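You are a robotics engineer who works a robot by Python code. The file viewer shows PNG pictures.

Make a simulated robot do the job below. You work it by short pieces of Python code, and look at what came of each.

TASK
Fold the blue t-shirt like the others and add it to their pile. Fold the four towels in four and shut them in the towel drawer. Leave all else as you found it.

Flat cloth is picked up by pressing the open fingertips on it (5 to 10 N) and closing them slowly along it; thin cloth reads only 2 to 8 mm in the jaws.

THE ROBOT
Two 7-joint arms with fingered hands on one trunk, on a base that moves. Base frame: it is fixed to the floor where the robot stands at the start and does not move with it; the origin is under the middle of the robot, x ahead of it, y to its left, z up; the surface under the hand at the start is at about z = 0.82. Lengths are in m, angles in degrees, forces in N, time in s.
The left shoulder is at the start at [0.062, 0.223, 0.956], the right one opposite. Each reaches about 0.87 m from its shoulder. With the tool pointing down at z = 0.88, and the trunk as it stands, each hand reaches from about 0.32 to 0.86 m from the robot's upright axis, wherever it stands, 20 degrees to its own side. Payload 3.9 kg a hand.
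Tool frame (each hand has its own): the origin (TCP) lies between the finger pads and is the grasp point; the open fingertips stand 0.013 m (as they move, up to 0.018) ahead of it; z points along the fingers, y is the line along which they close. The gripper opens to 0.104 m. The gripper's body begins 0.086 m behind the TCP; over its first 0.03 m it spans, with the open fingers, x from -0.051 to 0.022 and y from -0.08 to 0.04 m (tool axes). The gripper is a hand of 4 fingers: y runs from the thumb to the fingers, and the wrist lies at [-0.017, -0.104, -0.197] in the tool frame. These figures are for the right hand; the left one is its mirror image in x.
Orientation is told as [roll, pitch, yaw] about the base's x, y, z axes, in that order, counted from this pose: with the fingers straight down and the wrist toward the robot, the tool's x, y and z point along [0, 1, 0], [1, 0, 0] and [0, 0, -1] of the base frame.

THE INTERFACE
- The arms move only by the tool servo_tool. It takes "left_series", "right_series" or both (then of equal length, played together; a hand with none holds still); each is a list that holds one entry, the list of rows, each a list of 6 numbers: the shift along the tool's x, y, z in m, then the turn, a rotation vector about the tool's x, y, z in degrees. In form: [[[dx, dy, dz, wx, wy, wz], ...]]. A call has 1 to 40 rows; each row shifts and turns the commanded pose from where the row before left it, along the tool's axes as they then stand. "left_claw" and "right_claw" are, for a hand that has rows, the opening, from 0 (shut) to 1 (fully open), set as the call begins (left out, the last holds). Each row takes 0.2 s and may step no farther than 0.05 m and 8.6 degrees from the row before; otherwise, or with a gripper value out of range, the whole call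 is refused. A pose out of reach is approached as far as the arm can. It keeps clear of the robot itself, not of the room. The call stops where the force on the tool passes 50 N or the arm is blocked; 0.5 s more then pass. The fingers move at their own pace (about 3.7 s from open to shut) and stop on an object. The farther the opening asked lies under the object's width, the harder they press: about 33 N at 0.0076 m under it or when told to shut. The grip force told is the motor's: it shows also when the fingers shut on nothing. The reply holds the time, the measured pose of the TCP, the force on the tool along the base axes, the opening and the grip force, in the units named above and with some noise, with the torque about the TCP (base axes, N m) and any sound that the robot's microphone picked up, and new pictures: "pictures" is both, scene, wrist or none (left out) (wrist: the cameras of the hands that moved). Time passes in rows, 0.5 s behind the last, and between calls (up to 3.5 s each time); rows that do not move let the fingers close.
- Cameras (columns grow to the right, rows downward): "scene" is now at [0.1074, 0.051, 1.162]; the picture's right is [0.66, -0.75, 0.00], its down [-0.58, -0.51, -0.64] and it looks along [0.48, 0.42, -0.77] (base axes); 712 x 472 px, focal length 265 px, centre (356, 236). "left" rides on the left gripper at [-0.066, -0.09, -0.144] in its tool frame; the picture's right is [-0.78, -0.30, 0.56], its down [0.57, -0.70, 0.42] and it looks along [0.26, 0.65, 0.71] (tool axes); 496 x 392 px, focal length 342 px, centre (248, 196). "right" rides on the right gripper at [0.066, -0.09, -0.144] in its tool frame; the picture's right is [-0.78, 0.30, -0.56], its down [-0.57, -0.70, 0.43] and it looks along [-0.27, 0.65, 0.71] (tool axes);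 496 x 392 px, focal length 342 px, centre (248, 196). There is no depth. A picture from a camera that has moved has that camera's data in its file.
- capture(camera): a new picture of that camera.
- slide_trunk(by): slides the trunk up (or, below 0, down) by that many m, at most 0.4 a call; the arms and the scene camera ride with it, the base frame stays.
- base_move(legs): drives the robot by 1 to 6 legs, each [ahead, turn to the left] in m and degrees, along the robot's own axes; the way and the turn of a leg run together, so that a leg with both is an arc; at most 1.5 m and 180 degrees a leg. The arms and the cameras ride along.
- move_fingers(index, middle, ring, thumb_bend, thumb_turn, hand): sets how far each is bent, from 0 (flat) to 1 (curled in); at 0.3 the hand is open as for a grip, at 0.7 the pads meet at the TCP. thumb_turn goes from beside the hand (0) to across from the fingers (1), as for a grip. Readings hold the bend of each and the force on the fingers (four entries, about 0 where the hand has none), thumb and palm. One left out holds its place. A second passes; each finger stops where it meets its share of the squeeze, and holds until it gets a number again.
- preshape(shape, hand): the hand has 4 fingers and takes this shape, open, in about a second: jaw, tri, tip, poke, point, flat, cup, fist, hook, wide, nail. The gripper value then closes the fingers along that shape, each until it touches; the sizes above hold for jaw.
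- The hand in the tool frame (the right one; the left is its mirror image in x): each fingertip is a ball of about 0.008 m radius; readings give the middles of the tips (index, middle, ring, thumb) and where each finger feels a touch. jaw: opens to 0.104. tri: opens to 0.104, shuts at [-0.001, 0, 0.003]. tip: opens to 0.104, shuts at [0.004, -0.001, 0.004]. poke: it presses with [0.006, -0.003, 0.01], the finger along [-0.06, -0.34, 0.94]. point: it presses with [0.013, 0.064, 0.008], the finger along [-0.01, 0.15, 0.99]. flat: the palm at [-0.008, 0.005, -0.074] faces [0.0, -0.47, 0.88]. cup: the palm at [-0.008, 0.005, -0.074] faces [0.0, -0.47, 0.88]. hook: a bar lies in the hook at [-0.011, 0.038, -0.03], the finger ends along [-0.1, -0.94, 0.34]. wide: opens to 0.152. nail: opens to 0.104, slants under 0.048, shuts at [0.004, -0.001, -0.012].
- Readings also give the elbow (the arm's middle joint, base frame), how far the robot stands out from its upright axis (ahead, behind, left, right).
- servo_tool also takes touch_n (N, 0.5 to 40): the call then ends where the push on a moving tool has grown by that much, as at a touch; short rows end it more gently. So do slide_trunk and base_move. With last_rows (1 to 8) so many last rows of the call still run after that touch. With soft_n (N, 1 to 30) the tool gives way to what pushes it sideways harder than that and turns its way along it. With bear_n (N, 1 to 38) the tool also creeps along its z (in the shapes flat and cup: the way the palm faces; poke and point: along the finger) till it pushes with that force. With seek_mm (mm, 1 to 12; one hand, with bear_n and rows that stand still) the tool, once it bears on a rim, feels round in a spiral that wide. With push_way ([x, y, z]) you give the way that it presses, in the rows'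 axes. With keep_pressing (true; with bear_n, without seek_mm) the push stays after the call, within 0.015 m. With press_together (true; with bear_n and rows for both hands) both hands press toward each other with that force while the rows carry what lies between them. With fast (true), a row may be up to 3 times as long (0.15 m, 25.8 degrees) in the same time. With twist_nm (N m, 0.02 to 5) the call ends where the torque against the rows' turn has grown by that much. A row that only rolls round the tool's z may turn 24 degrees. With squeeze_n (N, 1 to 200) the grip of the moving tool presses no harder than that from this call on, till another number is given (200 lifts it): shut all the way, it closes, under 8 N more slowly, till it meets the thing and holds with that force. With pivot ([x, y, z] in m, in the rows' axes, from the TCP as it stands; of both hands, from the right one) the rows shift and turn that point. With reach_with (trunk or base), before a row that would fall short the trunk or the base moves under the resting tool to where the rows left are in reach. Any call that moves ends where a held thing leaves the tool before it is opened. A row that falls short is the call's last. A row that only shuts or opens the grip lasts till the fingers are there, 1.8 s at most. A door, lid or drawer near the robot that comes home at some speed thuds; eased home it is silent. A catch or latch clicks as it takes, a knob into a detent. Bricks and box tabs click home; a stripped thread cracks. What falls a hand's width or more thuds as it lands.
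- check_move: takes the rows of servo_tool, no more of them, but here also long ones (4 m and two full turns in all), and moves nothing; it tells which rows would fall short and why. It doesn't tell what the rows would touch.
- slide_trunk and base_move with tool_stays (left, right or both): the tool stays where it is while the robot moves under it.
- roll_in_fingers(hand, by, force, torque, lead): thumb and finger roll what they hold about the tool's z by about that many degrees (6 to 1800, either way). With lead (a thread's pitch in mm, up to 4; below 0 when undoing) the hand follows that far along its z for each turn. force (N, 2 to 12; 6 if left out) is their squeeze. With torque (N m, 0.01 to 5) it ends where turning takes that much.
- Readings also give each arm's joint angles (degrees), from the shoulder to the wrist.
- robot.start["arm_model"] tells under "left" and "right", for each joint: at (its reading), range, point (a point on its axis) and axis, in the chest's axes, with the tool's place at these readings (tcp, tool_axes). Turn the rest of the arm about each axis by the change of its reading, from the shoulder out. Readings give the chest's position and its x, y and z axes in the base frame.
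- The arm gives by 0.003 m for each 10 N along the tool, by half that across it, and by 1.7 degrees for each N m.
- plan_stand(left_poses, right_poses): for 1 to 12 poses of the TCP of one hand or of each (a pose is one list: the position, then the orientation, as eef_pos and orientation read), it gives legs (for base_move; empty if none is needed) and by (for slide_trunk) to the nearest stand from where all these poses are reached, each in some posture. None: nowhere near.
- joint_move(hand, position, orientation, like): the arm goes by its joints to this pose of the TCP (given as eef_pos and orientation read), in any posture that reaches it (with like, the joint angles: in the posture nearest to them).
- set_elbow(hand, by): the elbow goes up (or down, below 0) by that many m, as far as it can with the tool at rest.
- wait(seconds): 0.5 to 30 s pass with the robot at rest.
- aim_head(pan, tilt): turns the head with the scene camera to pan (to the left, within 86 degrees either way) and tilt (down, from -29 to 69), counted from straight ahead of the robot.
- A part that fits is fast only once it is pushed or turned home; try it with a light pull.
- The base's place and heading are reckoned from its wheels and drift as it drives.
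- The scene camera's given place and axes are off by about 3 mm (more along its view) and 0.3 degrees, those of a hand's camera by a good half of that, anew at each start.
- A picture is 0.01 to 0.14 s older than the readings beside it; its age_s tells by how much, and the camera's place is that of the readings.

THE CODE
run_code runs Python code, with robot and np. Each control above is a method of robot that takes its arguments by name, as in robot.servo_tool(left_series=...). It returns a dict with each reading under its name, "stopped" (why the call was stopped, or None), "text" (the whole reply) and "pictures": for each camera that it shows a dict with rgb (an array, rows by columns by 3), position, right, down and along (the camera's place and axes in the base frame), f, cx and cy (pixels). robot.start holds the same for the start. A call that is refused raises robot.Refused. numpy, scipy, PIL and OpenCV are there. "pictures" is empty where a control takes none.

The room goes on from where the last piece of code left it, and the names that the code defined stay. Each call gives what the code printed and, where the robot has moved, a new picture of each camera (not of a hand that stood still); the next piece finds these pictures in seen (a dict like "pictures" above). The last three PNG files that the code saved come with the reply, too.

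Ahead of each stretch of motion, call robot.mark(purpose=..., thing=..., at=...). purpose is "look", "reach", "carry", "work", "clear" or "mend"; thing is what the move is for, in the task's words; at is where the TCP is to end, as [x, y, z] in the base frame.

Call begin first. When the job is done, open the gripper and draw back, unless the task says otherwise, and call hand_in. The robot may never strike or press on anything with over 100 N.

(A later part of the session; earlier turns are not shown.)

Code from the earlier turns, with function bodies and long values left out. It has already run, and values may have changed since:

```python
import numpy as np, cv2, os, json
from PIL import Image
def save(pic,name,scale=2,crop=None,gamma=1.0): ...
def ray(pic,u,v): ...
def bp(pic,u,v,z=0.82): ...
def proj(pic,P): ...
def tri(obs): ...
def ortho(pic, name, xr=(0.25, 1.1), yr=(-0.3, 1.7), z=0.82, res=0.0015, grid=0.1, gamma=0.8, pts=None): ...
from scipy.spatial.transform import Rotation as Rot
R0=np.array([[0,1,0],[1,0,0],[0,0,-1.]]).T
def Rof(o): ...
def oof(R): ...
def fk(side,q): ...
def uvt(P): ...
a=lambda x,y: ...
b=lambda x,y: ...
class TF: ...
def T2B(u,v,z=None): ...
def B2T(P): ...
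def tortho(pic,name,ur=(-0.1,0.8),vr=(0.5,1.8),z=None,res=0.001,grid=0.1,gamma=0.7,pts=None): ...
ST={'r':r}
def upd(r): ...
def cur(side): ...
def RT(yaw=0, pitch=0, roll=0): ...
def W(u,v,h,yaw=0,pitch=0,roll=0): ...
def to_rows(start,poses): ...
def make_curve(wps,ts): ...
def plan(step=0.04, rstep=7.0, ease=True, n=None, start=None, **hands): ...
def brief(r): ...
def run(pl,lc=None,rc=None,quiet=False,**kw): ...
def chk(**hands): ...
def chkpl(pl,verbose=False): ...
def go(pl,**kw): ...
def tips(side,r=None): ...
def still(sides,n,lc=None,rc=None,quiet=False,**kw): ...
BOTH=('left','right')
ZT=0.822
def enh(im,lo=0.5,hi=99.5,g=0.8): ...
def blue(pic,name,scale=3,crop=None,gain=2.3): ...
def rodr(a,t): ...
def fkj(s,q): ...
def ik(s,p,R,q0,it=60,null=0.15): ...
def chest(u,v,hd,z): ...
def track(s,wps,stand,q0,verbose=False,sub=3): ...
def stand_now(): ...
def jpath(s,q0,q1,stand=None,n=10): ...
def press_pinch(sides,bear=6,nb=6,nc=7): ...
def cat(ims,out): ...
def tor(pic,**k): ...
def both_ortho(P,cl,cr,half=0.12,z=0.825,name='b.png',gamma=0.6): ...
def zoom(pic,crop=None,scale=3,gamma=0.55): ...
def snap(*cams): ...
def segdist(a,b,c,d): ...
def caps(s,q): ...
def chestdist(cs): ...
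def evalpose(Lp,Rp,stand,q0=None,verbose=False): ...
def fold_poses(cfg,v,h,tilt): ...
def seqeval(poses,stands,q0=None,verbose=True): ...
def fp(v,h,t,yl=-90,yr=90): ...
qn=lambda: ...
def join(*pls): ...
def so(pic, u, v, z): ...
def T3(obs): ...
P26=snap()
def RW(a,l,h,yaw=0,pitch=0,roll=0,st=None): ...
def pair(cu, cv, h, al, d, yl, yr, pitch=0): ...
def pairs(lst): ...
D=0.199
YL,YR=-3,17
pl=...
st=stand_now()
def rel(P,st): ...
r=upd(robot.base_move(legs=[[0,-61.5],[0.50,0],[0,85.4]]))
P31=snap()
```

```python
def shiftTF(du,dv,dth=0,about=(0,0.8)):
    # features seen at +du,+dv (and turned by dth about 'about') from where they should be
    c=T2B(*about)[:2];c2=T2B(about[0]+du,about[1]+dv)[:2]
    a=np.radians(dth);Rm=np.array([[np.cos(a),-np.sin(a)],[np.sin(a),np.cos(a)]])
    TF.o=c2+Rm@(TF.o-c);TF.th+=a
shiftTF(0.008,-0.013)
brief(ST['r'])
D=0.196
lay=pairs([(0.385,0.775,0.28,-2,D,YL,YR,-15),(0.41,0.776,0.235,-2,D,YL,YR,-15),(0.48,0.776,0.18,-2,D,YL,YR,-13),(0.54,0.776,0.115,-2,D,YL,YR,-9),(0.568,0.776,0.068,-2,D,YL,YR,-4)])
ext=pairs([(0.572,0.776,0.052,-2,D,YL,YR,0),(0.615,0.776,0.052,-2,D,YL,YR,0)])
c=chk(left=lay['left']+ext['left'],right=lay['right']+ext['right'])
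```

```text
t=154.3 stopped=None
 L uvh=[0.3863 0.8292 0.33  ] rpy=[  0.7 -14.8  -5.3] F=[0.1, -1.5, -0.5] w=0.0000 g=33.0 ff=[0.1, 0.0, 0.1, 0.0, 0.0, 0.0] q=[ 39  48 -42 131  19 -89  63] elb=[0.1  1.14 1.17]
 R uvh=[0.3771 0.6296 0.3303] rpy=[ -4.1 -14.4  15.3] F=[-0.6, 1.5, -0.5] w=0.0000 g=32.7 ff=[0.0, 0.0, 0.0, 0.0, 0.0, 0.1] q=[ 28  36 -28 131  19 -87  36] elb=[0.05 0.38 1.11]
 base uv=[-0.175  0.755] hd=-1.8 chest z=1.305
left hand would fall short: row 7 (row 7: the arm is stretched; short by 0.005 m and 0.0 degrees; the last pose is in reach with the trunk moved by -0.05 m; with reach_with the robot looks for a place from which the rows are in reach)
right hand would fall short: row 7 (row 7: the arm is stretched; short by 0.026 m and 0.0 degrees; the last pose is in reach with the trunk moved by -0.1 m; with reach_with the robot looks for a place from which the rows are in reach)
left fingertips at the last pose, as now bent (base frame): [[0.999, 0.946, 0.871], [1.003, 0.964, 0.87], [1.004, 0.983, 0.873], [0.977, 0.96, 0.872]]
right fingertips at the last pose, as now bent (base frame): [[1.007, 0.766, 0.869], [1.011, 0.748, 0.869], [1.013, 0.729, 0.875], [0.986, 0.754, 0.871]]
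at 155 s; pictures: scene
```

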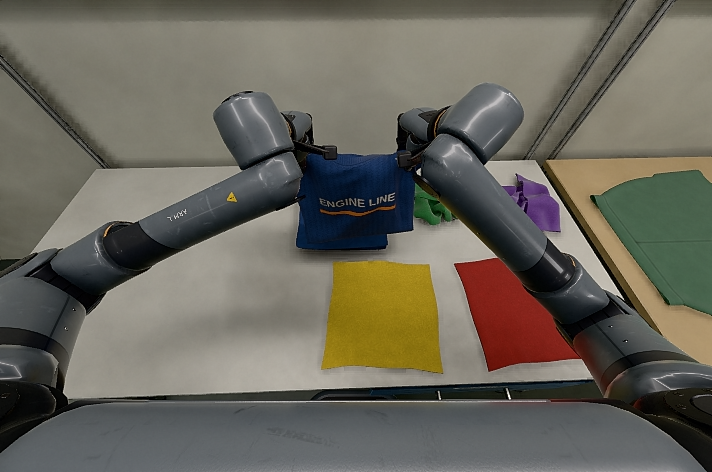

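```python
pl=plan(**pairs([(0.395,0.776,0.36,-2,D,YL,YR,-15)]),step=0.016)
r=go(pl,quiet=True)
r=upd(robot.slide_trunk(by=-0.105));brief(r)
P32=snap()
tortho(P32['scene'],'a.png',vr=(0.5,1.05),ur=(0.25,0.8),grid=0.05,res=0.0006,z=0.862,gamma=0.5)
```

```text
t=158.3 stopped=None
 L uvh=[0.3975 0.8737 0.256 ] rpy=[  0.8 -14.8  -5.4] F=[-0.2, -0.3, -0.4] w=0.0000 g=32.9 ff=[0.0, 0.0, 0.0, 0.0, 0.0, 0.0] q=[ 38  53 -33 132  27 -88  58] elb=[0.09 1.17 1.08]
 R uvh=[0.3909 0.6772 0.256 ] rpy=[ -4.2 -14.5  15.2] F=[-0.6, 0.3, -0.2] w=0.0000 g=32.9 ff=[0.0, 0.1, 0.0, 0.1, 0.0, 0.1] q=[ 39  30 -33 126  18 -93  39] elb=[0.09 0.41 1.02]
 base uv=[-0.175  0.755] hd=-1.9 chest z=1.199
at 158 s; pictures: scene, right, left, a.png
```

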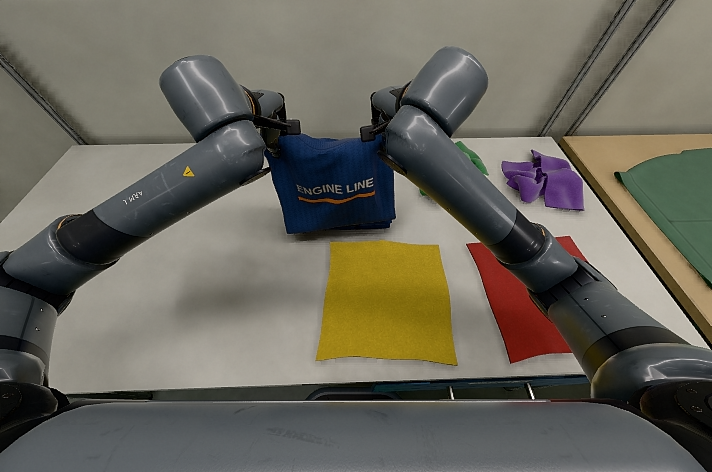

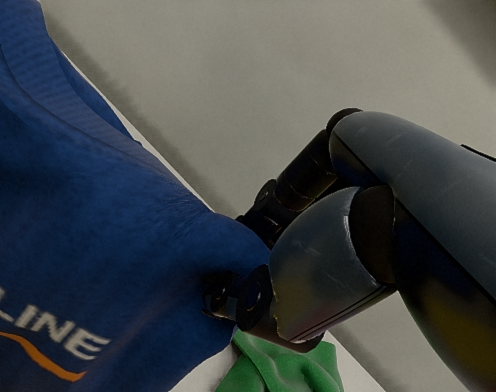

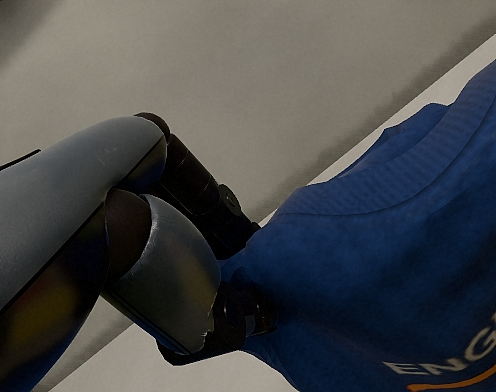

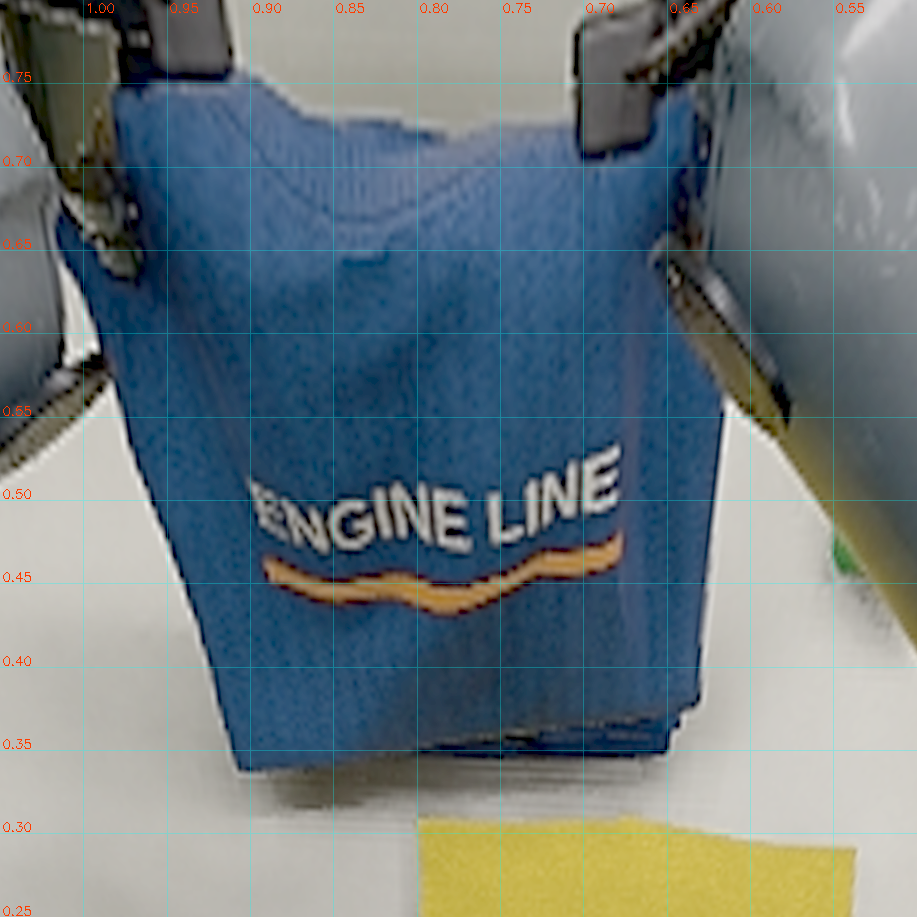

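```python
lay=pairs([(0.42,0.776,0.246,-2,D,YL,YR,-15),(0.448,0.776,0.22,-2,D,YL,YR,-15),(0.50,0.776,0.172,-2,D,YL,YR,-13),(0.545,0.776,0.115,-2,D,YL,YR,-9),(0.568,0.776,0.068,-2,D,YL,YR,-4)])
pl=plan(**lay,step=0.02)
r=go(pl)
P33=snap()
tortho(P33['scene'],'a.png',vr=(0.5,1.05),ur=(0.25,0.8),grid=0.05,res=0.0006,z=0.87,gamma=0.5)
cat([zoom(P33['left'],None,1.5,0.45),zoom(P33['right'],None,1.5,0.45)],'b.png')
```

```text
t=163.3 stopped=None
 L uvh=[0.5719 0.8748 0.0698] rpy=[ 0.2 -4.3 -4.6] F=[-0.3, -1.0, 2.2] w=0.0000 g=33.6 ff=[0.0, 0.0, 0.0, 0.1, 0.0, 0.1] q=[ 50  34 -48  75  30 -59  45] elb=[0.15 1.07 1.06]
 R uvh=[0.565  0.679  0.0698] rpy=[-1.3 -4.1 15.3] F=[-1.0, 0.6, 4.6] w=0.0000 g=33.1 ff=[0.1, 0.0, 0.0, 0.0, 0.0, 0.0] q=[ 51  18 -40  67  27 -59  27] elb=[0.14 0.49 1.04]
 base uv=[-0.175  0.755] hd=-1.9 chest z=1.199
  | left joints allow a turn about the tool's z of: [70.0, -60.0]
  | right joints allow a turn about the tool's z of: [50.0, -50.0]
at 163 s; pictures: scene, right, left, a.png, b.png
```

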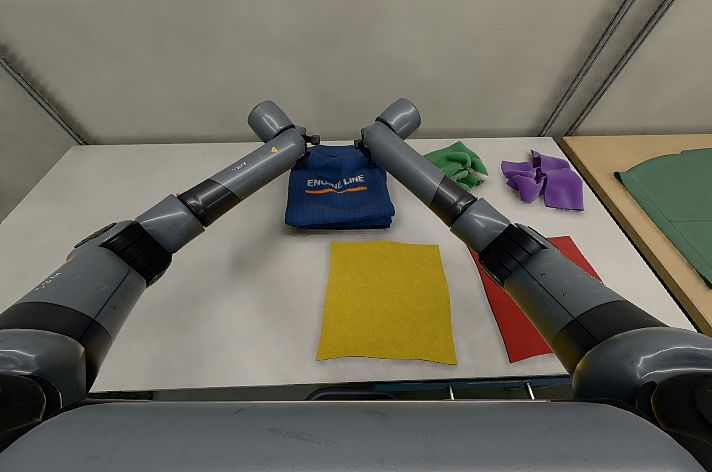

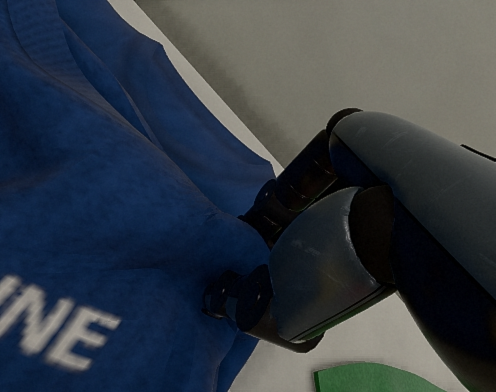

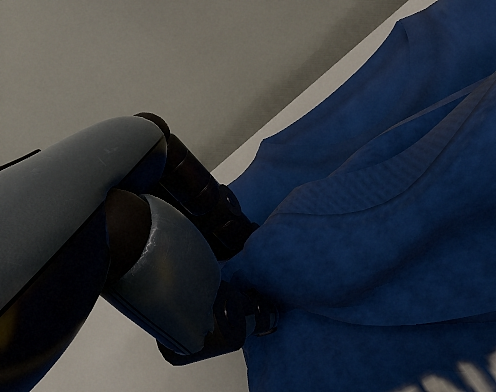

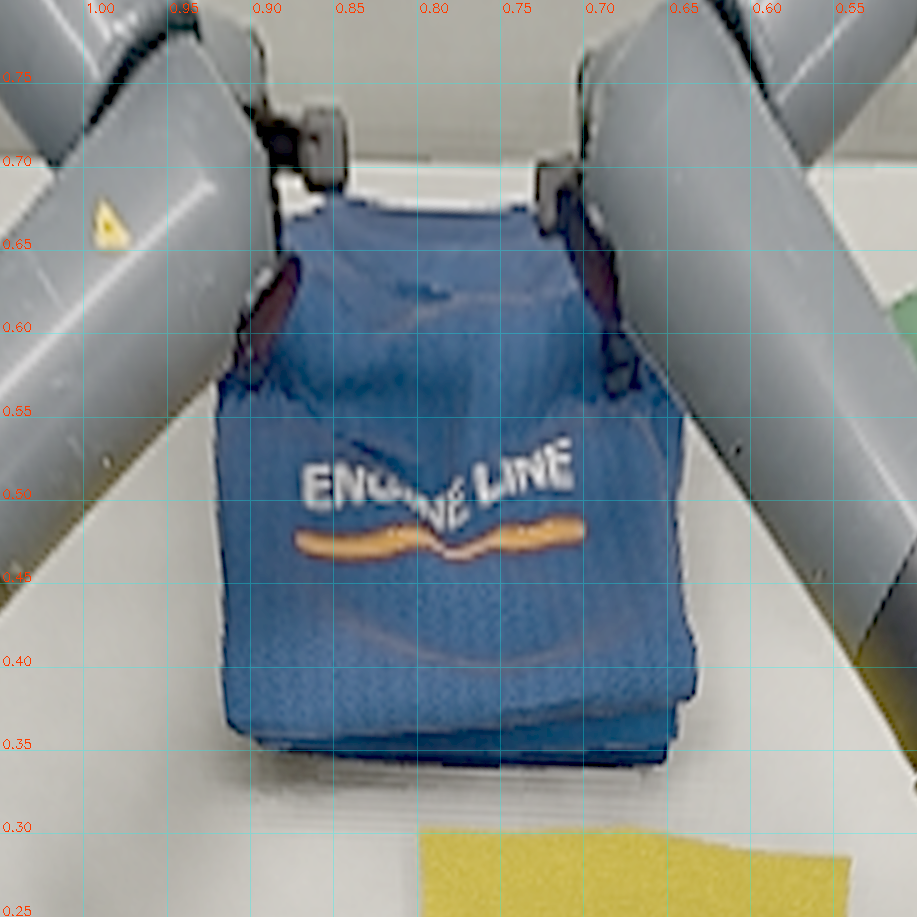

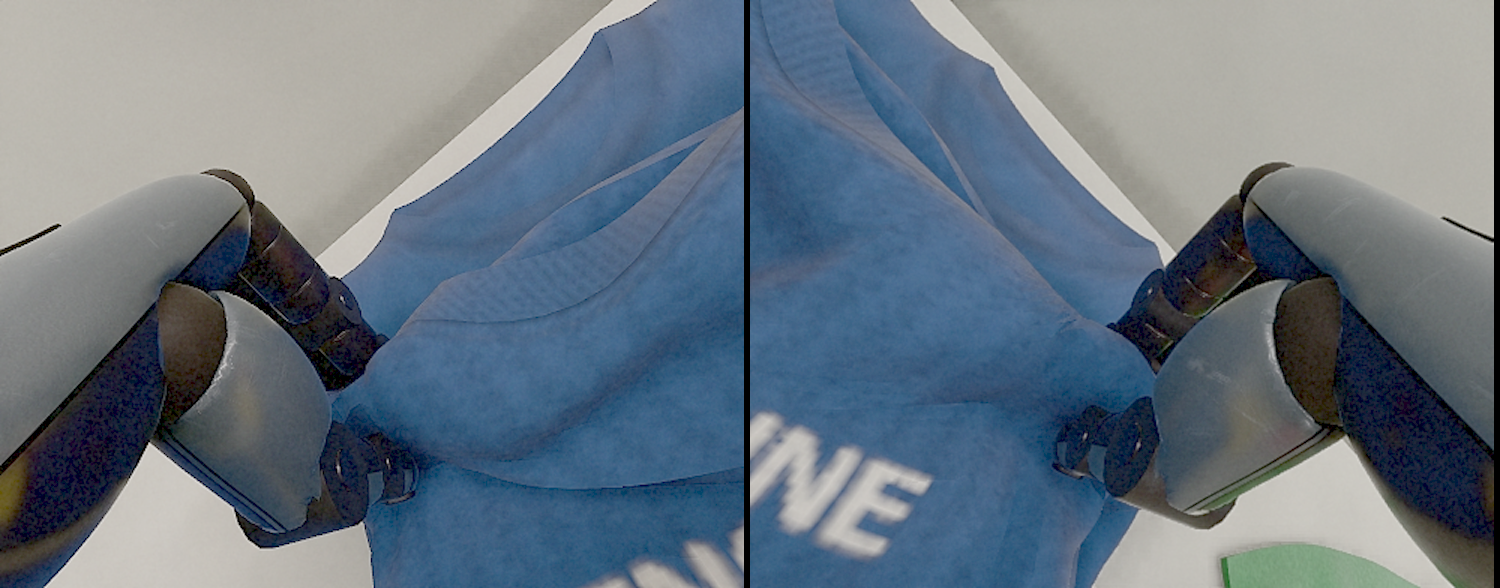

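```python
robot.mark(purpose="clear",thing="folded blue t-shirt",at=list(T2B(0.60,0.68,ZT+0.12)))
pl=plan(**pairs([(0.596,0.777,0.070,-2,D+0.004,YL,YR,-1)]),n=15,ease=False)
r=go(pl,lc=0.8,rc=0.8)
P34=snap()
cat([zoom(P34['left'],None,1.5,0.45),zoom(P34['right'],None,1.5,0.45)],'b.png')
tortho(P34['scene'],'a.png',vr=(0.5,1.05),ur=(0.25,0.8),grid=0.05,res=0.0006,z=0.87,gamma=0.5)
```

```text
t=166.7 stopped=None
 L uvh=[0.5993 0.8767 0.068 ] rpy=[-0.1 -0.9 -5.2] F=[0.2, 0.3, 0.1] w=0.0831 g=0.0 ff=[0.1, 0.0, 0.1, 0.1, 0.0, 0.1] q=[ 56  29 -48  62  37 -58  38] elb=[0.17 1.04 1.08]
 R uvh=[0.5917 0.6769 0.0672] rpy=[-0.1 -0.5 15.1] F=[-1.0, -0.3, 0.8] w=0.0837 g=0.1 ff=[0.0, 0.0, 0.0, 0.0, 0.1, 0.0] q=[ 59  14 -40  52  34 -57  22] elb=[0.16 0.52 1.08]
 base uv=[-0.175  0.755] hd=-1.9 chest z=1.199
  | left joints allow a turn about the tool's z of: [50.0, -60.0]
  | right joints allow a turn about the tool's z of: [50.0, -30.0]
at 167 s; pictures: scene, right, left, b.png, a.png
```

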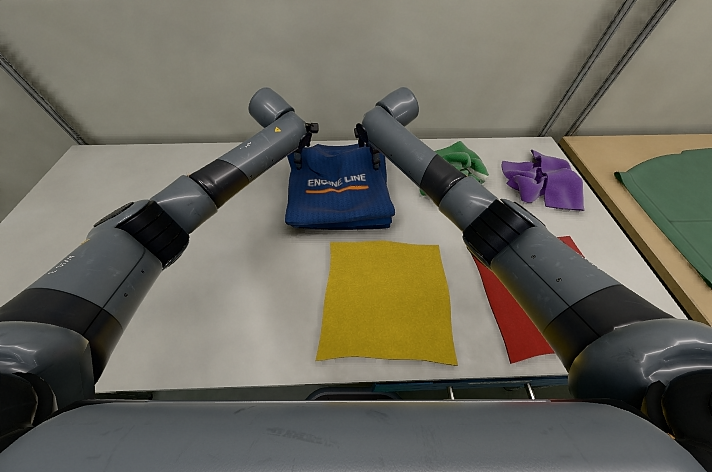

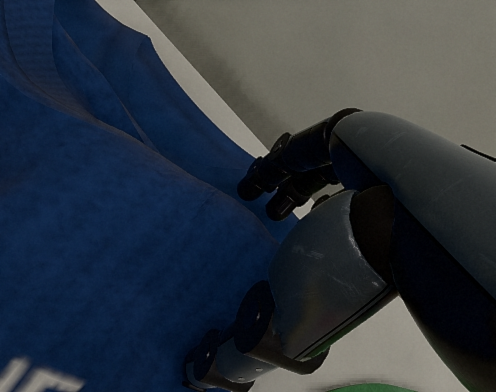

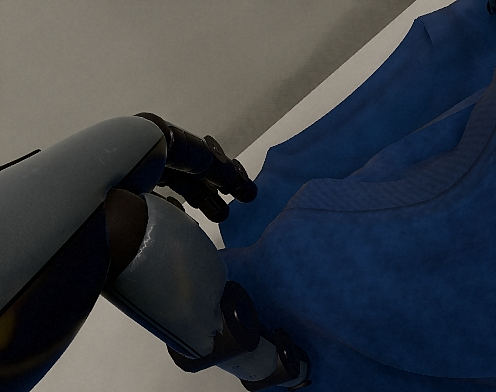

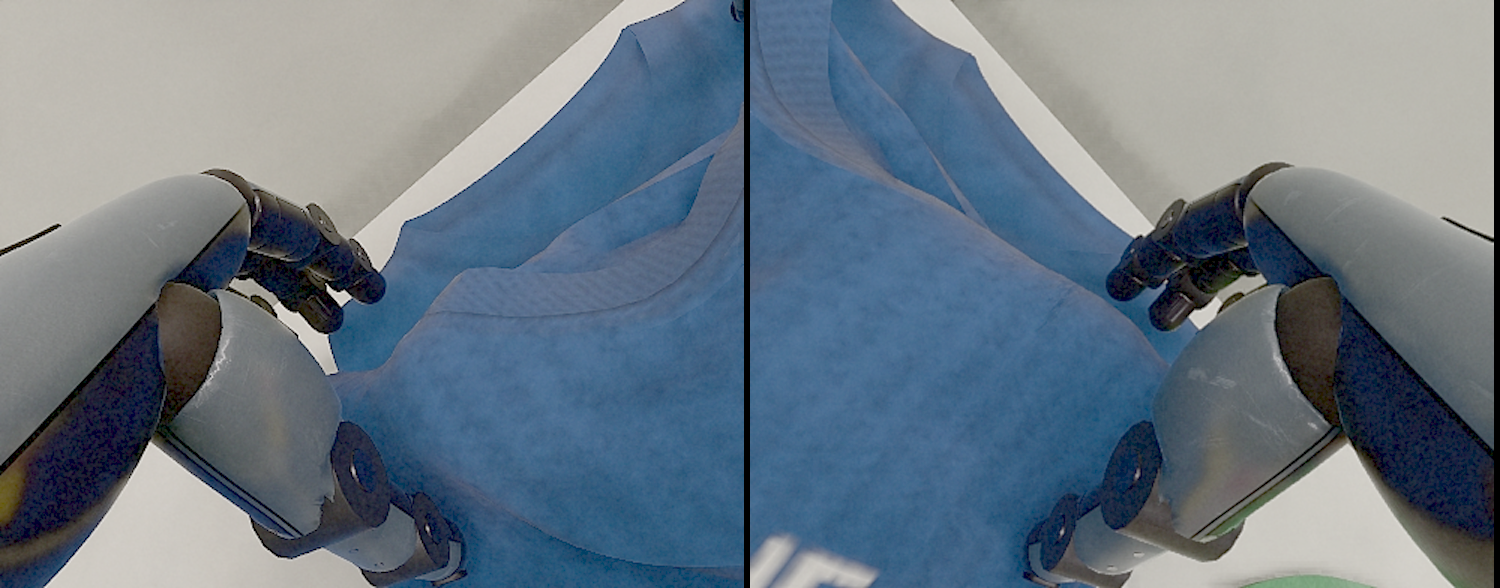

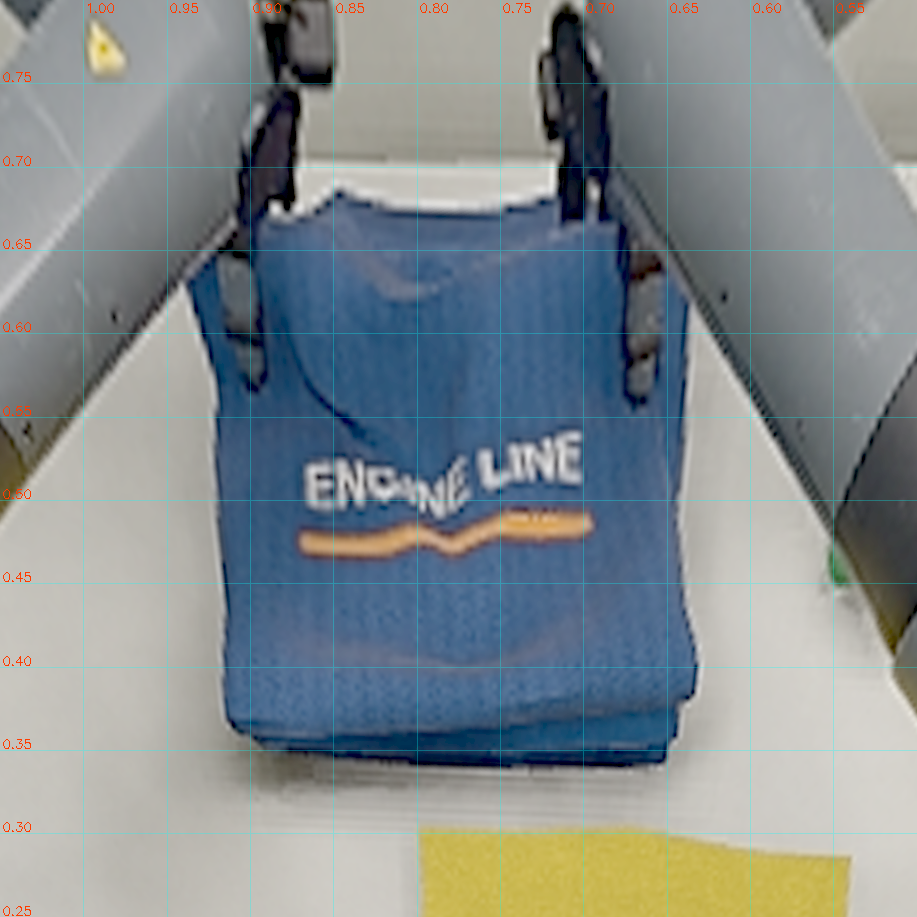

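```python
robot.mark(purpose="clear",thing="folded blue t-shirt",at=list(T2B(0.55,0.53,ZT+0.13)))
pl=plan(left=[W(0.595,0.89,0.125,-10),W(0.56,1.03,0.10,-48)],right=[W(0.588,0.665,0.125,20),W(0.555,0.535,0.13,48)],step=0.03)
r=go(pl,lc=0.5,rc=0.5)
P35=snap()
cat([zoom(P35['left'],(200,0,496,300),2.5,0.45),zoom(P35['right'],(0,0,296,300),2.5,0.45)],'b.png')
cat([zoom(P35['scene'],(260,120,420,245),7,0.45)],'a.png')
```

```text
t=169.2 stopped=None
 L uvh=[0.5608 1.0305 0.1002] rpy=[  0.   -0.1 -48.3] F=[0.1, 0.0, 0.3] w=0.0516 g=0.1 ff=[0.0, 0.0, 0.1, 0.1, 0.0, 0.0] q=[ 54  46 -34  58  83 -66 -38] elb=[0.15 1.12 1.12]
 R uvh=[0.5547 0.5357 0.1303] rpy=[-0.4 -0.1 47.6] F=[-0.5, -0.7, 0.2] w=0.0522 g=0.0 ff=[0.0, 0.0, 0.1, 0.0, 0.0, 0.0] q=[ 56  34 -27  62  68 -72 -30] elb=[0.15 0.42 1.1 ]
 base uv=[-0.175  0.755] hd=-1.9 chest z=1.200
  | left joints allow a turn about the tool's z of: [10.0, -140.0]
  | right joints allow a turn about the tool's z of: [130.0, -20.0]
at 169 s; pictures: scene, right, left, b.png, a.png
```

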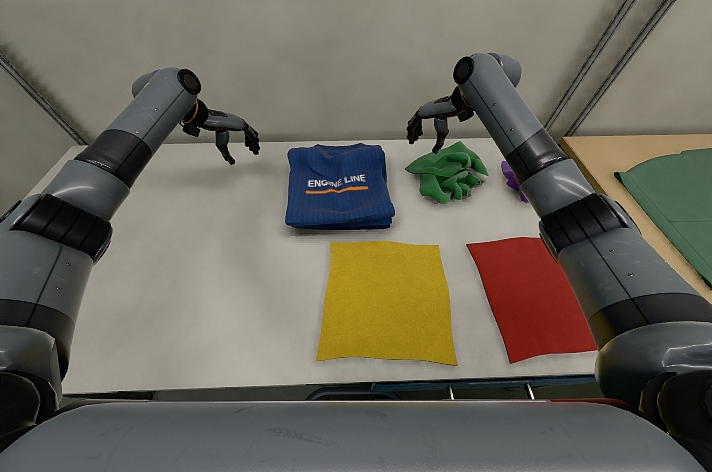

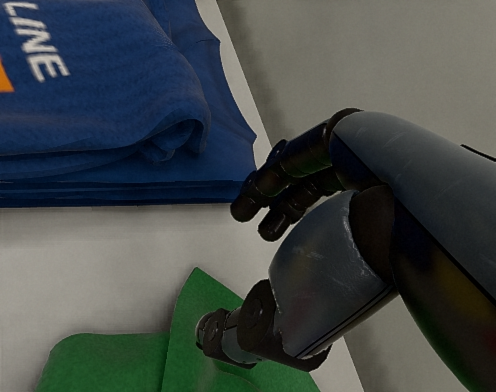

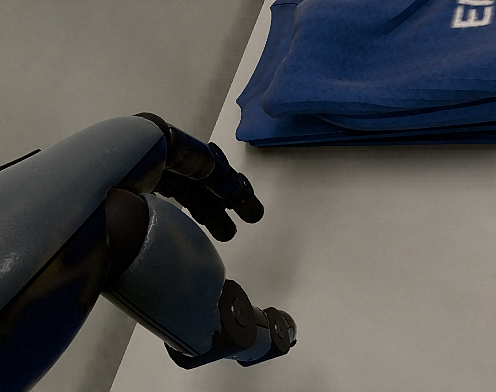

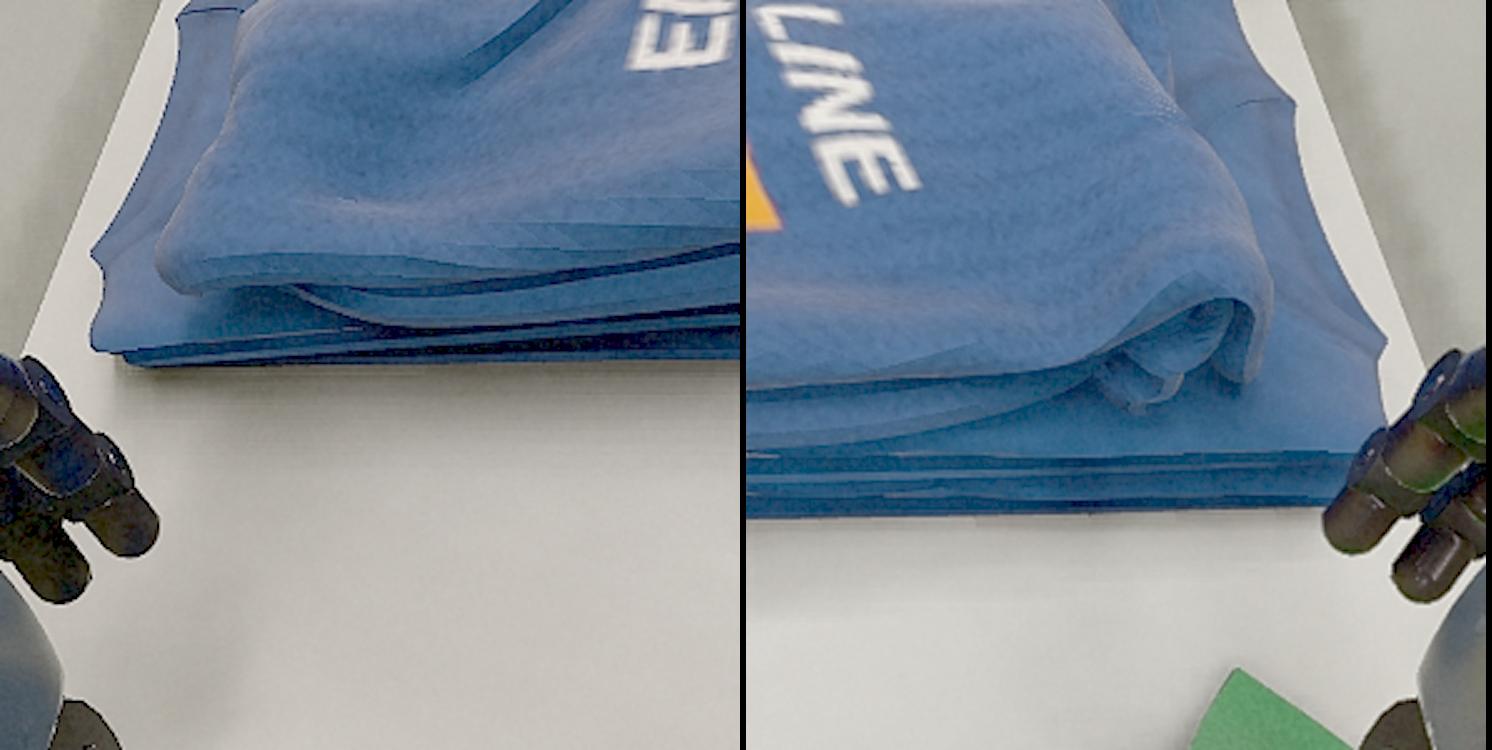

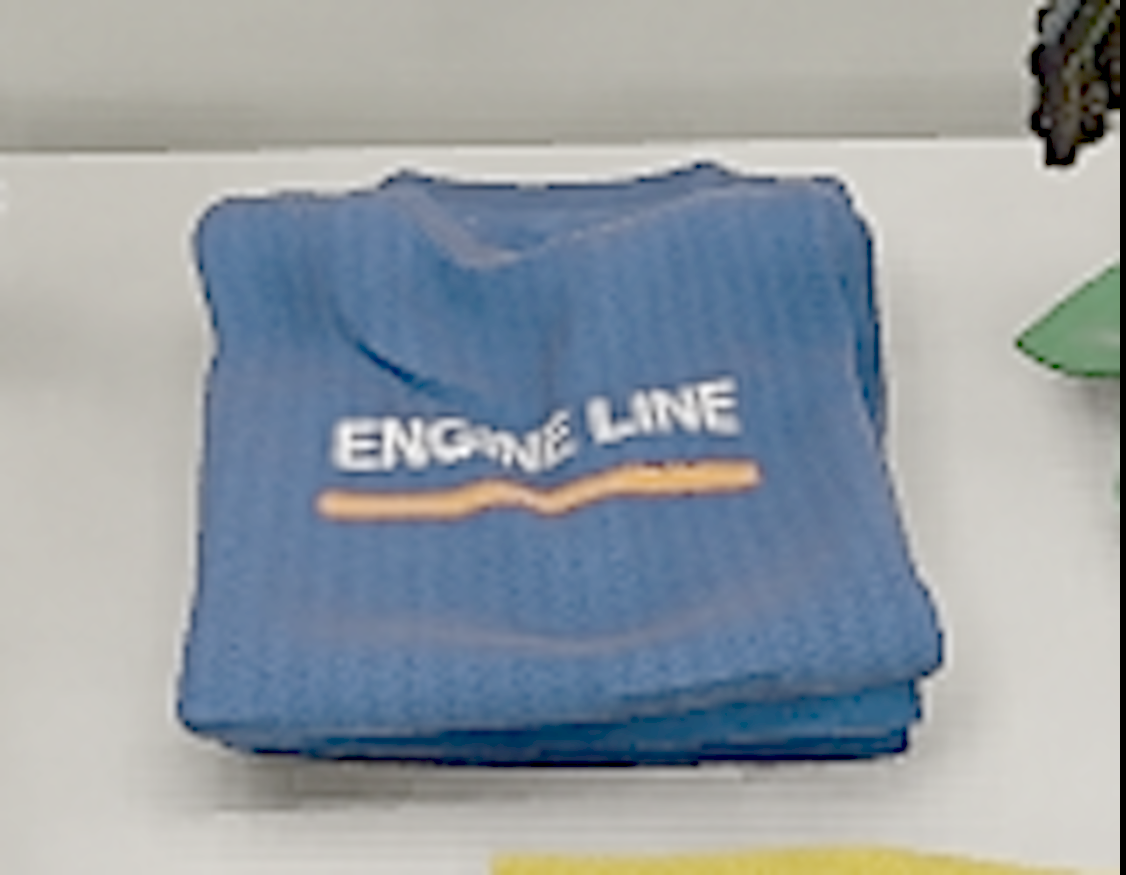

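```python
def side(pic,v,ur=(0.45,0.75),hr=(-0.01,0.14),res=0.00025,gamma=0.45,grid=0.02):
    us=np.arange(ur[0],ur[1],res);hs=np.arange(hr[1],hr[0],-res)
    H,U=np.meshgrid(hs,us,indexing='ij');P=T2B(U,np.full_like(U,v),ZT+H)
    uv=proj(pic,P).astype(np.float32)-0.5
    im=cv2.remap(np.asarray(pic['rgb']).astype(np.uint8),uv[...,0],uv[...,1],cv2.INTER_CUBIC);im=(255*(im/255.)**gamma).astype(np.uint8)
    ov=im.copy()
    for x in np.arange(np.ceil(ur[0]/grid)*grid,ur[1],grid):
        c=int((x-ur[0])/res);cv2.line(ov,(c,0),(c,im.shape[0]),(0,255,255),1)
    for h in np.arange(np.ceil(hr[0]/grid)*grid,hr[1],grid):
        c=int((hr[1]-h)/res);cv2.line(ov,(0,c),(im.shape[1],c),(0,255,255),1)
    im=cv2.addWeighted(ov,0.25,im,0.75,0)
    for x in np.arange(np.ceil(ur[0]/grid)*grid,ur[1],grid): cv2.putText(im,'%.2f'%x,(int((x-ur[0])/res)+2,12),cv2.FONT_HERSHEY_SIMPLEX,0.45,(255,60,0),1)
    for h in np.arange(np.ceil(hr[0]/grid)*grid,hr[1],grid): cv2.putText(im,'%.2f'%h,(2,int((hr[1]-h)/res)-2),cv2.FONT_HERSHEY_SIMPLEX,0.45,(255,60,0),1)
    return im
Image.fromarray(side(P35['right'],0.655)).save('a.png');Image.fromarray(side(P35['left'],0.91)).save('b.png')
sc=lambda x,y:(P35['scene'],260+x/7,120+y/7)
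print('R arch apex',T3([sc(845,185),(P35['right'],(1255-746)/2.5,270/2.5)]))
print('L arch apex',T3([sc(200,225),(P35['left'],200+160/2.5,255/2.5)]))
print('E right',T3([sc(738,425),(P35['right'],(850-746)/2.5,205/2.5)]))
print('E left',T3([sc(335,468),(P35['left'],200+700/2.5,72/2.5)]))
print('pile neck L',T3([sc(405,172),(P35['left'],200+92/2.5,255/2.5)]),'R',T3([sc(705,162),(P35['right'],(1385-746)/2.5,342/2.5)]))
```

```text
R arch apex (array([0.582, 0.656, 0.108]), [array([0.4, 1.1]), array([ 3.5, -2.9])])
L arch apex (array([0.59 , 0.92 , 0.097]), [array([ 0.1, -1.3]), array([4.3, 2.7])])
E right (array([0.491, 0.701, 0.062]), [array([1.1, 1.7]), array([ 5.7, -5.8])])
E left (array([0.476, 0.862, 0.066]), [array([ 0.1, -0.3]), array([1.1, 0.8])])
pile neck L (array([0.7  , 0.85 , 0.033]), [array([-0. ,  0.9]), array([-2.4, -1.4])]) R (array([0.727, 0.705, 0.014]), [array([0.4, 1.6]), array([ 3.7, -2.7])])
at 169 s; pictures: a.png, b.png
```

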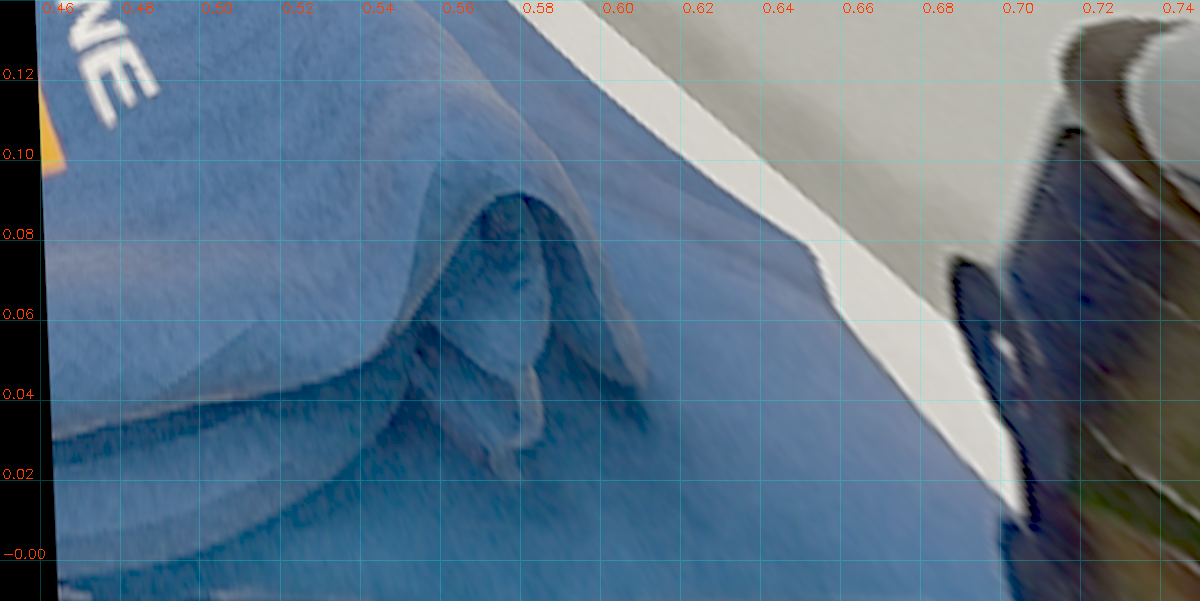

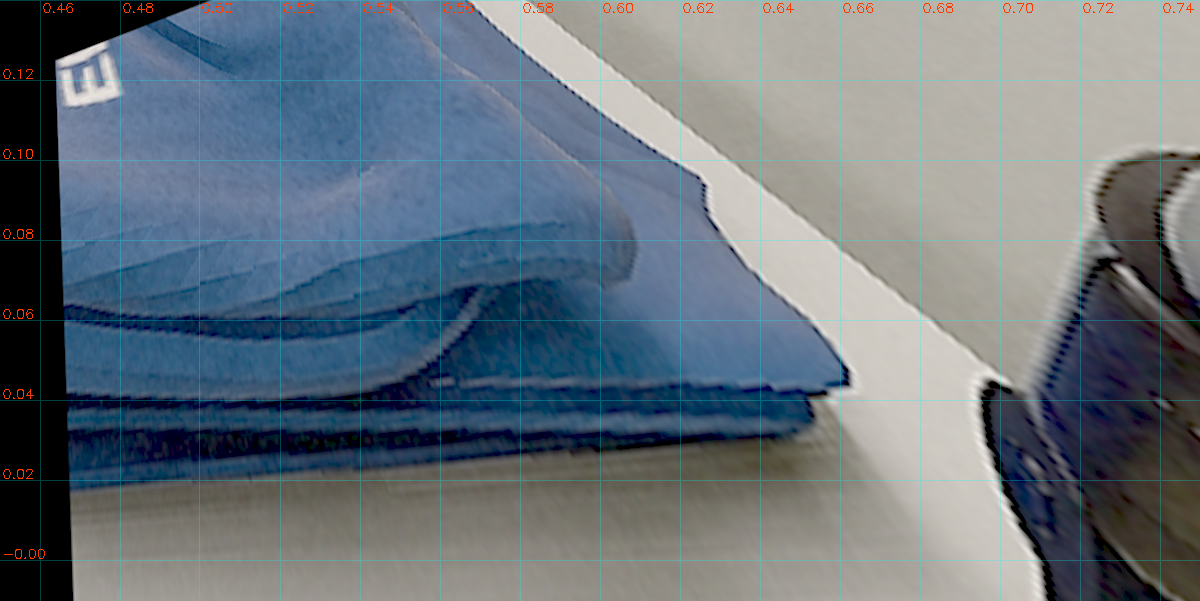

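```python
TT=np.array([0,-0.033,0.003])   # thumb tip in the tool frame (to be read)
def WT(u,v,h,yaw,pitch,tip,roll=0):
    R=RT(yaw,pitch,roll);return (T2B(u,v,ZT+h)-R@np.asarray(tip),R)
def lowpts(s,q,stand):
    cp,cR=chest(*stand);p,R,J,pt=fkj(s,np.radians(q))
    f=lambda x:np.round(B2T(cR@x+cp)-[0,0,ZT],3)
    ax=J[3:,4]; e=pt[4]+ax*((pt[5]-pt[4])@ax)
    return dict(elb=f(pt[3]),fore_end=f(e),wrist=f(pt[5]))
for yw in (62,70):
  st=(-0.065,0.755,-1.9,1.2)
  P_=[(WT(0.575,0.945,0.052,-yw,-42,TT),WT(0.548,0.61,0.052,yw,-42,TT)),(WT(0.582,0.865,0.05,-yw,-42,TT),WT(0.556,0.685,0.05,yw,-42,TT)),(WT(0.67,0.865,0.057,-yw,-42,TT),WT(0.66,0.685,0.057,yw,-42,TT)),(WT(0.69,0.94,0.057,-yw,-42,TT),WT(0.68,0.61,0.057,yw,-42,TT))]
  res=seqeval(P_,[st]*4,qn())
  for o in res[::3]: print({s:lowpts(s,o['q'][s],st) for s in BOTH})
```

```text
(-0.065, 0.755, -1.9, 1.2) err 0.000 mg 50 chest 0.060 arms 0.228 {'left': [20, 33, -3, 83, 103, -60, -69], 'right': [20, 27, -8, 90, 96, -56, -64]}
(-0.065, 0.755, -1.9, 1.2) err 0.000 mg 45 chest 0.050 arms 0.074 {'left': [22, 27, -9, 86, 95, -53, -64], 'right': [22, 22, -15, 90, 88, -49, -59]}
(-0.065, 0.755, -1.9, 1.2) err 0.000 mg 38 chest 0.050 arms 0.072 {'left': [43, 22, -6, 54, 98, -59, -76], 'right': [46, 15, -10, 53, 95, -55, -75]}
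(-0.065, 0.755, -1.9, 1.2) err 0.002 mg 18 chest 0.060 arms 0.221 {'left': [60, 23, 13, 20, 89, -72, -93], 'right': [58, 18, 1, 28, 96, -66, -89]}
{'left': {'elb': array([0.147, 1.119, 0.162]), 'fore_end': array([0.486, 1.097, 0.206]), 'wrist': array([0.5  , 1.117, 0.15 ])}, 'right': {'elb': array([0.126, 0.406, 0.146]), 'fore_end': array([0.458, 0.459, 0.21 ]), 'wrist': array([0.477, 0.437, 0.156])}}
{'left': {'elb': array([0.295, 1.032, 0.286]), 'fore_end': array([0.624, 1.099, 0.217]), 'wrist': array([0.615, 1.107, 0.156])}, 'right': {'elb': array([0.274, 0.481, 0.267]), 'fore_end': array([0.611, 0.448, 0.218]), 'wrist': array([0.607, 0.436, 0.157])}}
(-0.065, 0.755, -1.9, 1.2) err 0.000 mg 45 chest 0.061 arms 0.222 {'left': [26, 33, -2, 74, 107, -70, -75], 'right': [25, 27, -7, 82, 101, -65, -70]}
(-0.065, 0.755, -1.9, 1.2) err 0.000 mg 44 chest 0.051 arms 0.068 {'left': [27, 26, -7, 78, 100, -63, -70], 'right': [27, 21, -13, 83, 95, -59, -66]}
(-0.065, 0.755, -1.9, 1.2) err 0.000 mg 30 chest 0.053 arms 0.066 {'left': [55, 20, -1, 33, 99, -71, -88], 'right': [58, 14, -6, 32, 99, -66, -87]}
(-0.065, 0.755, -1.9, 1.2) err 0.027 mg 13 chest 0.061 arms 0.200 {'left': [63, 24, 12, 15, 90, -79, -97], 'right': [65, 17, 9, 16, 90, -75, -95]}
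{'left': {'elb': array([0.175, 1.114, 0.176]), 'fore_end': array([0.515, 1.115, 0.213]), 'wrist': array([0.526, 1.131, 0.155])}, 'right': {'elb': array([0.15 , 0.409, 0.158]), 'fore_end': array([0.486, 0.442, 0.212]), 'wrist': array([0.502, 0.425, 0.156])}}
{'left': {'elb': array([0.301, 1.032, 0.301]), 'fore_end': array([0.627, 1.1  , 0.222]), 'wrist': array([0.616, 1.109, 0.162])}, 'right': {'elb': array([0.29 , 0.492, 0.299]), 'fore_end': array([0.62 , 0.447, 0.222]), 'wrist': array([0.61 , 0.439, 0.162])}}
at 169 s; pictures: none, as the robot has not moved
```

```python
robot.mark(purpose="mend",thing="folded blue t-shirt (collar end tucked under)",at=list(WT(0.556,0.685,0.05,62,-50,[0,-0.047,0.002])[0]))
TT=np.array([0,-0.047,0.002])
pl=plan(left=[WT(0.468,0.96,0.066,-62,-50,TT)],right=[WT(0.44,0.598,0.066,62,-50,TT)],step=0.03)
r=go(pl,lc=0.75,rc=0.75)
print(r['left_fingertips'],r['right_fingertips'])
r=upd(robot.base_move(legs=[[0.105,0]]));brief(r)
P36=snap()
cat([zoom(P36['left'],None,1.5,0.45),zoom(P36['right'],None,1.5,0.45)],'b.png')
print(tips('left'),tips('right'))
```

```text
t=171.7 stopped=None
 L uvh=[0.4815 0.9347 0.1037] rpy=[  0.1 -49.7 -61.7] F=[0.3, 0.7, 0.8] w=0.0786 g=0.0 ff=[0.0, 0.1, 0.0, 0.1, 0.1, 0.0] q=[ 21  37  -4  80 118 -58 -76] elb=[0.04 1.13 1.  ]
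 R uvh=[0.4528 0.6221 0.104 ] rpy=[  0.  -49.9  61.8] F=[-0.5, -0.7, 0.2] w=0.0792 g=0.0 ff=[0.0, 0.1, 0.1, 0.1, 0.0, 0.0] q=[ 19  24  -2  89 101 -59 -69] elb=[0.01 0.42 0.96]
 base uv=[-0.175  0.755] hd=-1.9 chest z=1.199
  | left joints allow a turn about the tool's z of: [120.0, -30.0]
  | right joints allow a turn about the tool's z of: [100.0, -130.0]
[[-0.0118, 0.0459, 0.0038], [0.0109, 0.0471, 0.0049], [0.0332, 0.0472, 0.0017], [0.001, -0.0482, 0.003]] [[0.011, 0.0457, 0.0038], [-0.0117, 0.0475, 0.0032], [-0.0336, 0.0467, -0.0005], [0.0006, -0.0476, 0.0038]]
t=173.3 stopped=None
 L uvh=[0.5921 0.9303 0.1024] rpy=[ -0.2 -49.8 -61.5] F=[0.5, 0.0, -0.4] w=0.0786 g=0.0 ff=[0.0, 0.0, 0.0, 0.0, 0.1, 0.1] q=[ 21  37  -4  80 118 -58 -76] elb=[0.15 1.13 1.  ]
 R uvh=[0.5637 0.6179 0.1027] rpy=[  0.2 -49.7  61.6] F=[-0.5, -1.0, 0.2] w=0.0792 g=0.2 ff=[0.0, 0.0, 0.1, 0.1, 0.0, 0.0] q=[ 19  24  -2  89 101 -59 -68] elb=[0.12 0.41 0.96]
 base uv=[-0.062  0.751] hd=-1.9 chest z=1.199
[[0.59730204 0.89610228 0.9570321 ]
 [0.61803932 0.90547676 0.95718751]
 [0.6365291  0.91817689 0.9592791 ]
 [0.57924708 0.95608055 0.88564642]] [[0.56937774 0.65163477 0.95712099]
 [0.58972065 0.64152868 0.95883062]
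 [0.60744665 0.62823492 0.96056414]
 [0.54988525 0.59361375 0.88594056]]
at 173 s; pictures: scene, right, left, b.png
```

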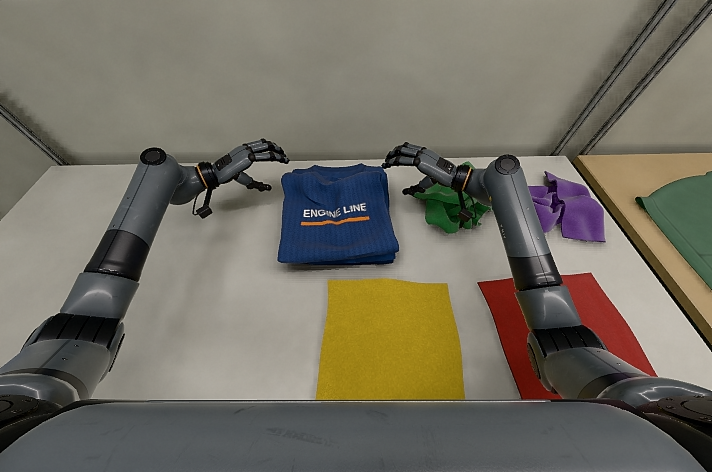

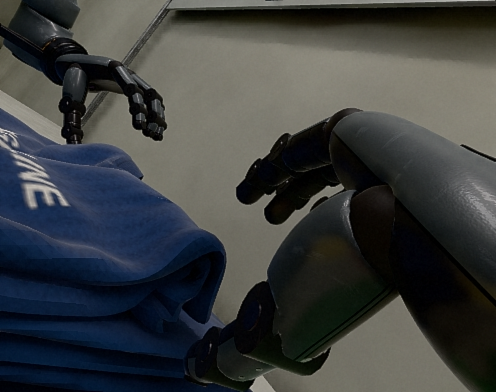

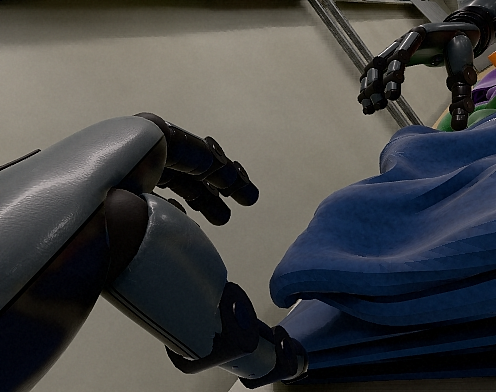

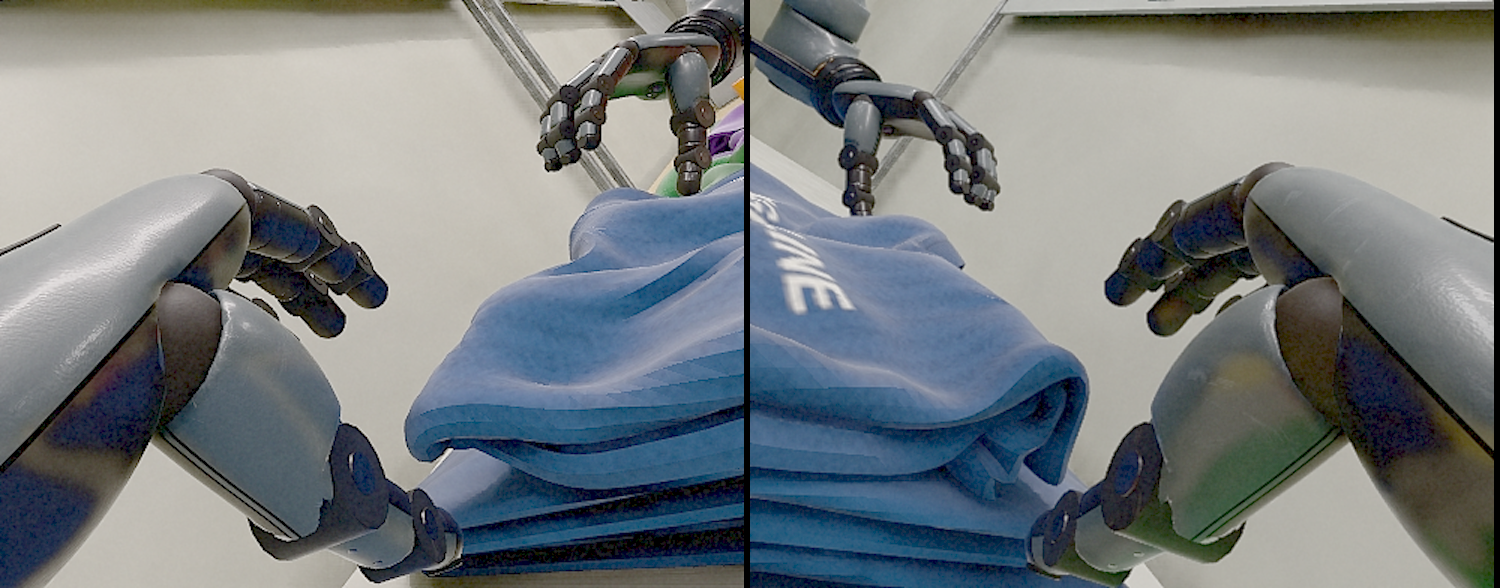

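```python
cat([zoom(P36['left'],(250,220,410,380),5,0.4),zoom(P36['right'],(90,210,250,370),5,0.4)],'a.png')
Image.fromarray(side(P36['right'],0.65,ur=(0.48,0.70),res=0.0002)).save('b.png');Image.fromarray(side(P36['left'],0.90,ur=(0.48,0.70),res=0.0002)).save('c.png')
print('R collar foot',T3([(P35['right'],(1243-746)/2.5,383/2.5),(P36['right'],(1058-750)/1.5,485/1.5)]))
print('R hem foot',T3([(P35['right'],(1135-746)/2.5,413/2.5),(P36['right'],(992-750)/1.5,498/1.5)]))
print('R mouth top',T3([(P35['right'],(1098-746)/2.5,362/2.5),(P36['right'],(968-750)/1.5,445/1.5)]))
print('L corner',T3([(P35['left'],200+185/2.5,293/2.5),(P36['left'],425/1.5,461/1.5)]))
print('L hem edge',T3([(P35['left'],200+293/2.5,289/2.5),(P36['left'],475/1.5,447/1.5)]))
```

```text
R collar foot (array([0.606, 0.653, 0.047]), [array([0.2, 0.2]), array([-0.3, -0.2])])
R hem foot (array([0.567, 0.643, 0.04 ]), [array([0.9, 0.8]), array([-1.3, -1.1])])
R mouth top (array([0.552, 0.656, 0.052]), [array([0.5, 0.3]), array([-0.6, -0.4])])
L corner (array([0.608, 0.912, 0.07 ]), [array([-2.8,  3. ]), array([ 4. , -3.7])])
L hem edge (array([0.568, 0.921, 0.074]), [array([-6.2,  6.3]), array([ 8.6, -8.3])])
at 173 s; pictures: a.png, b.png, c.png
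```

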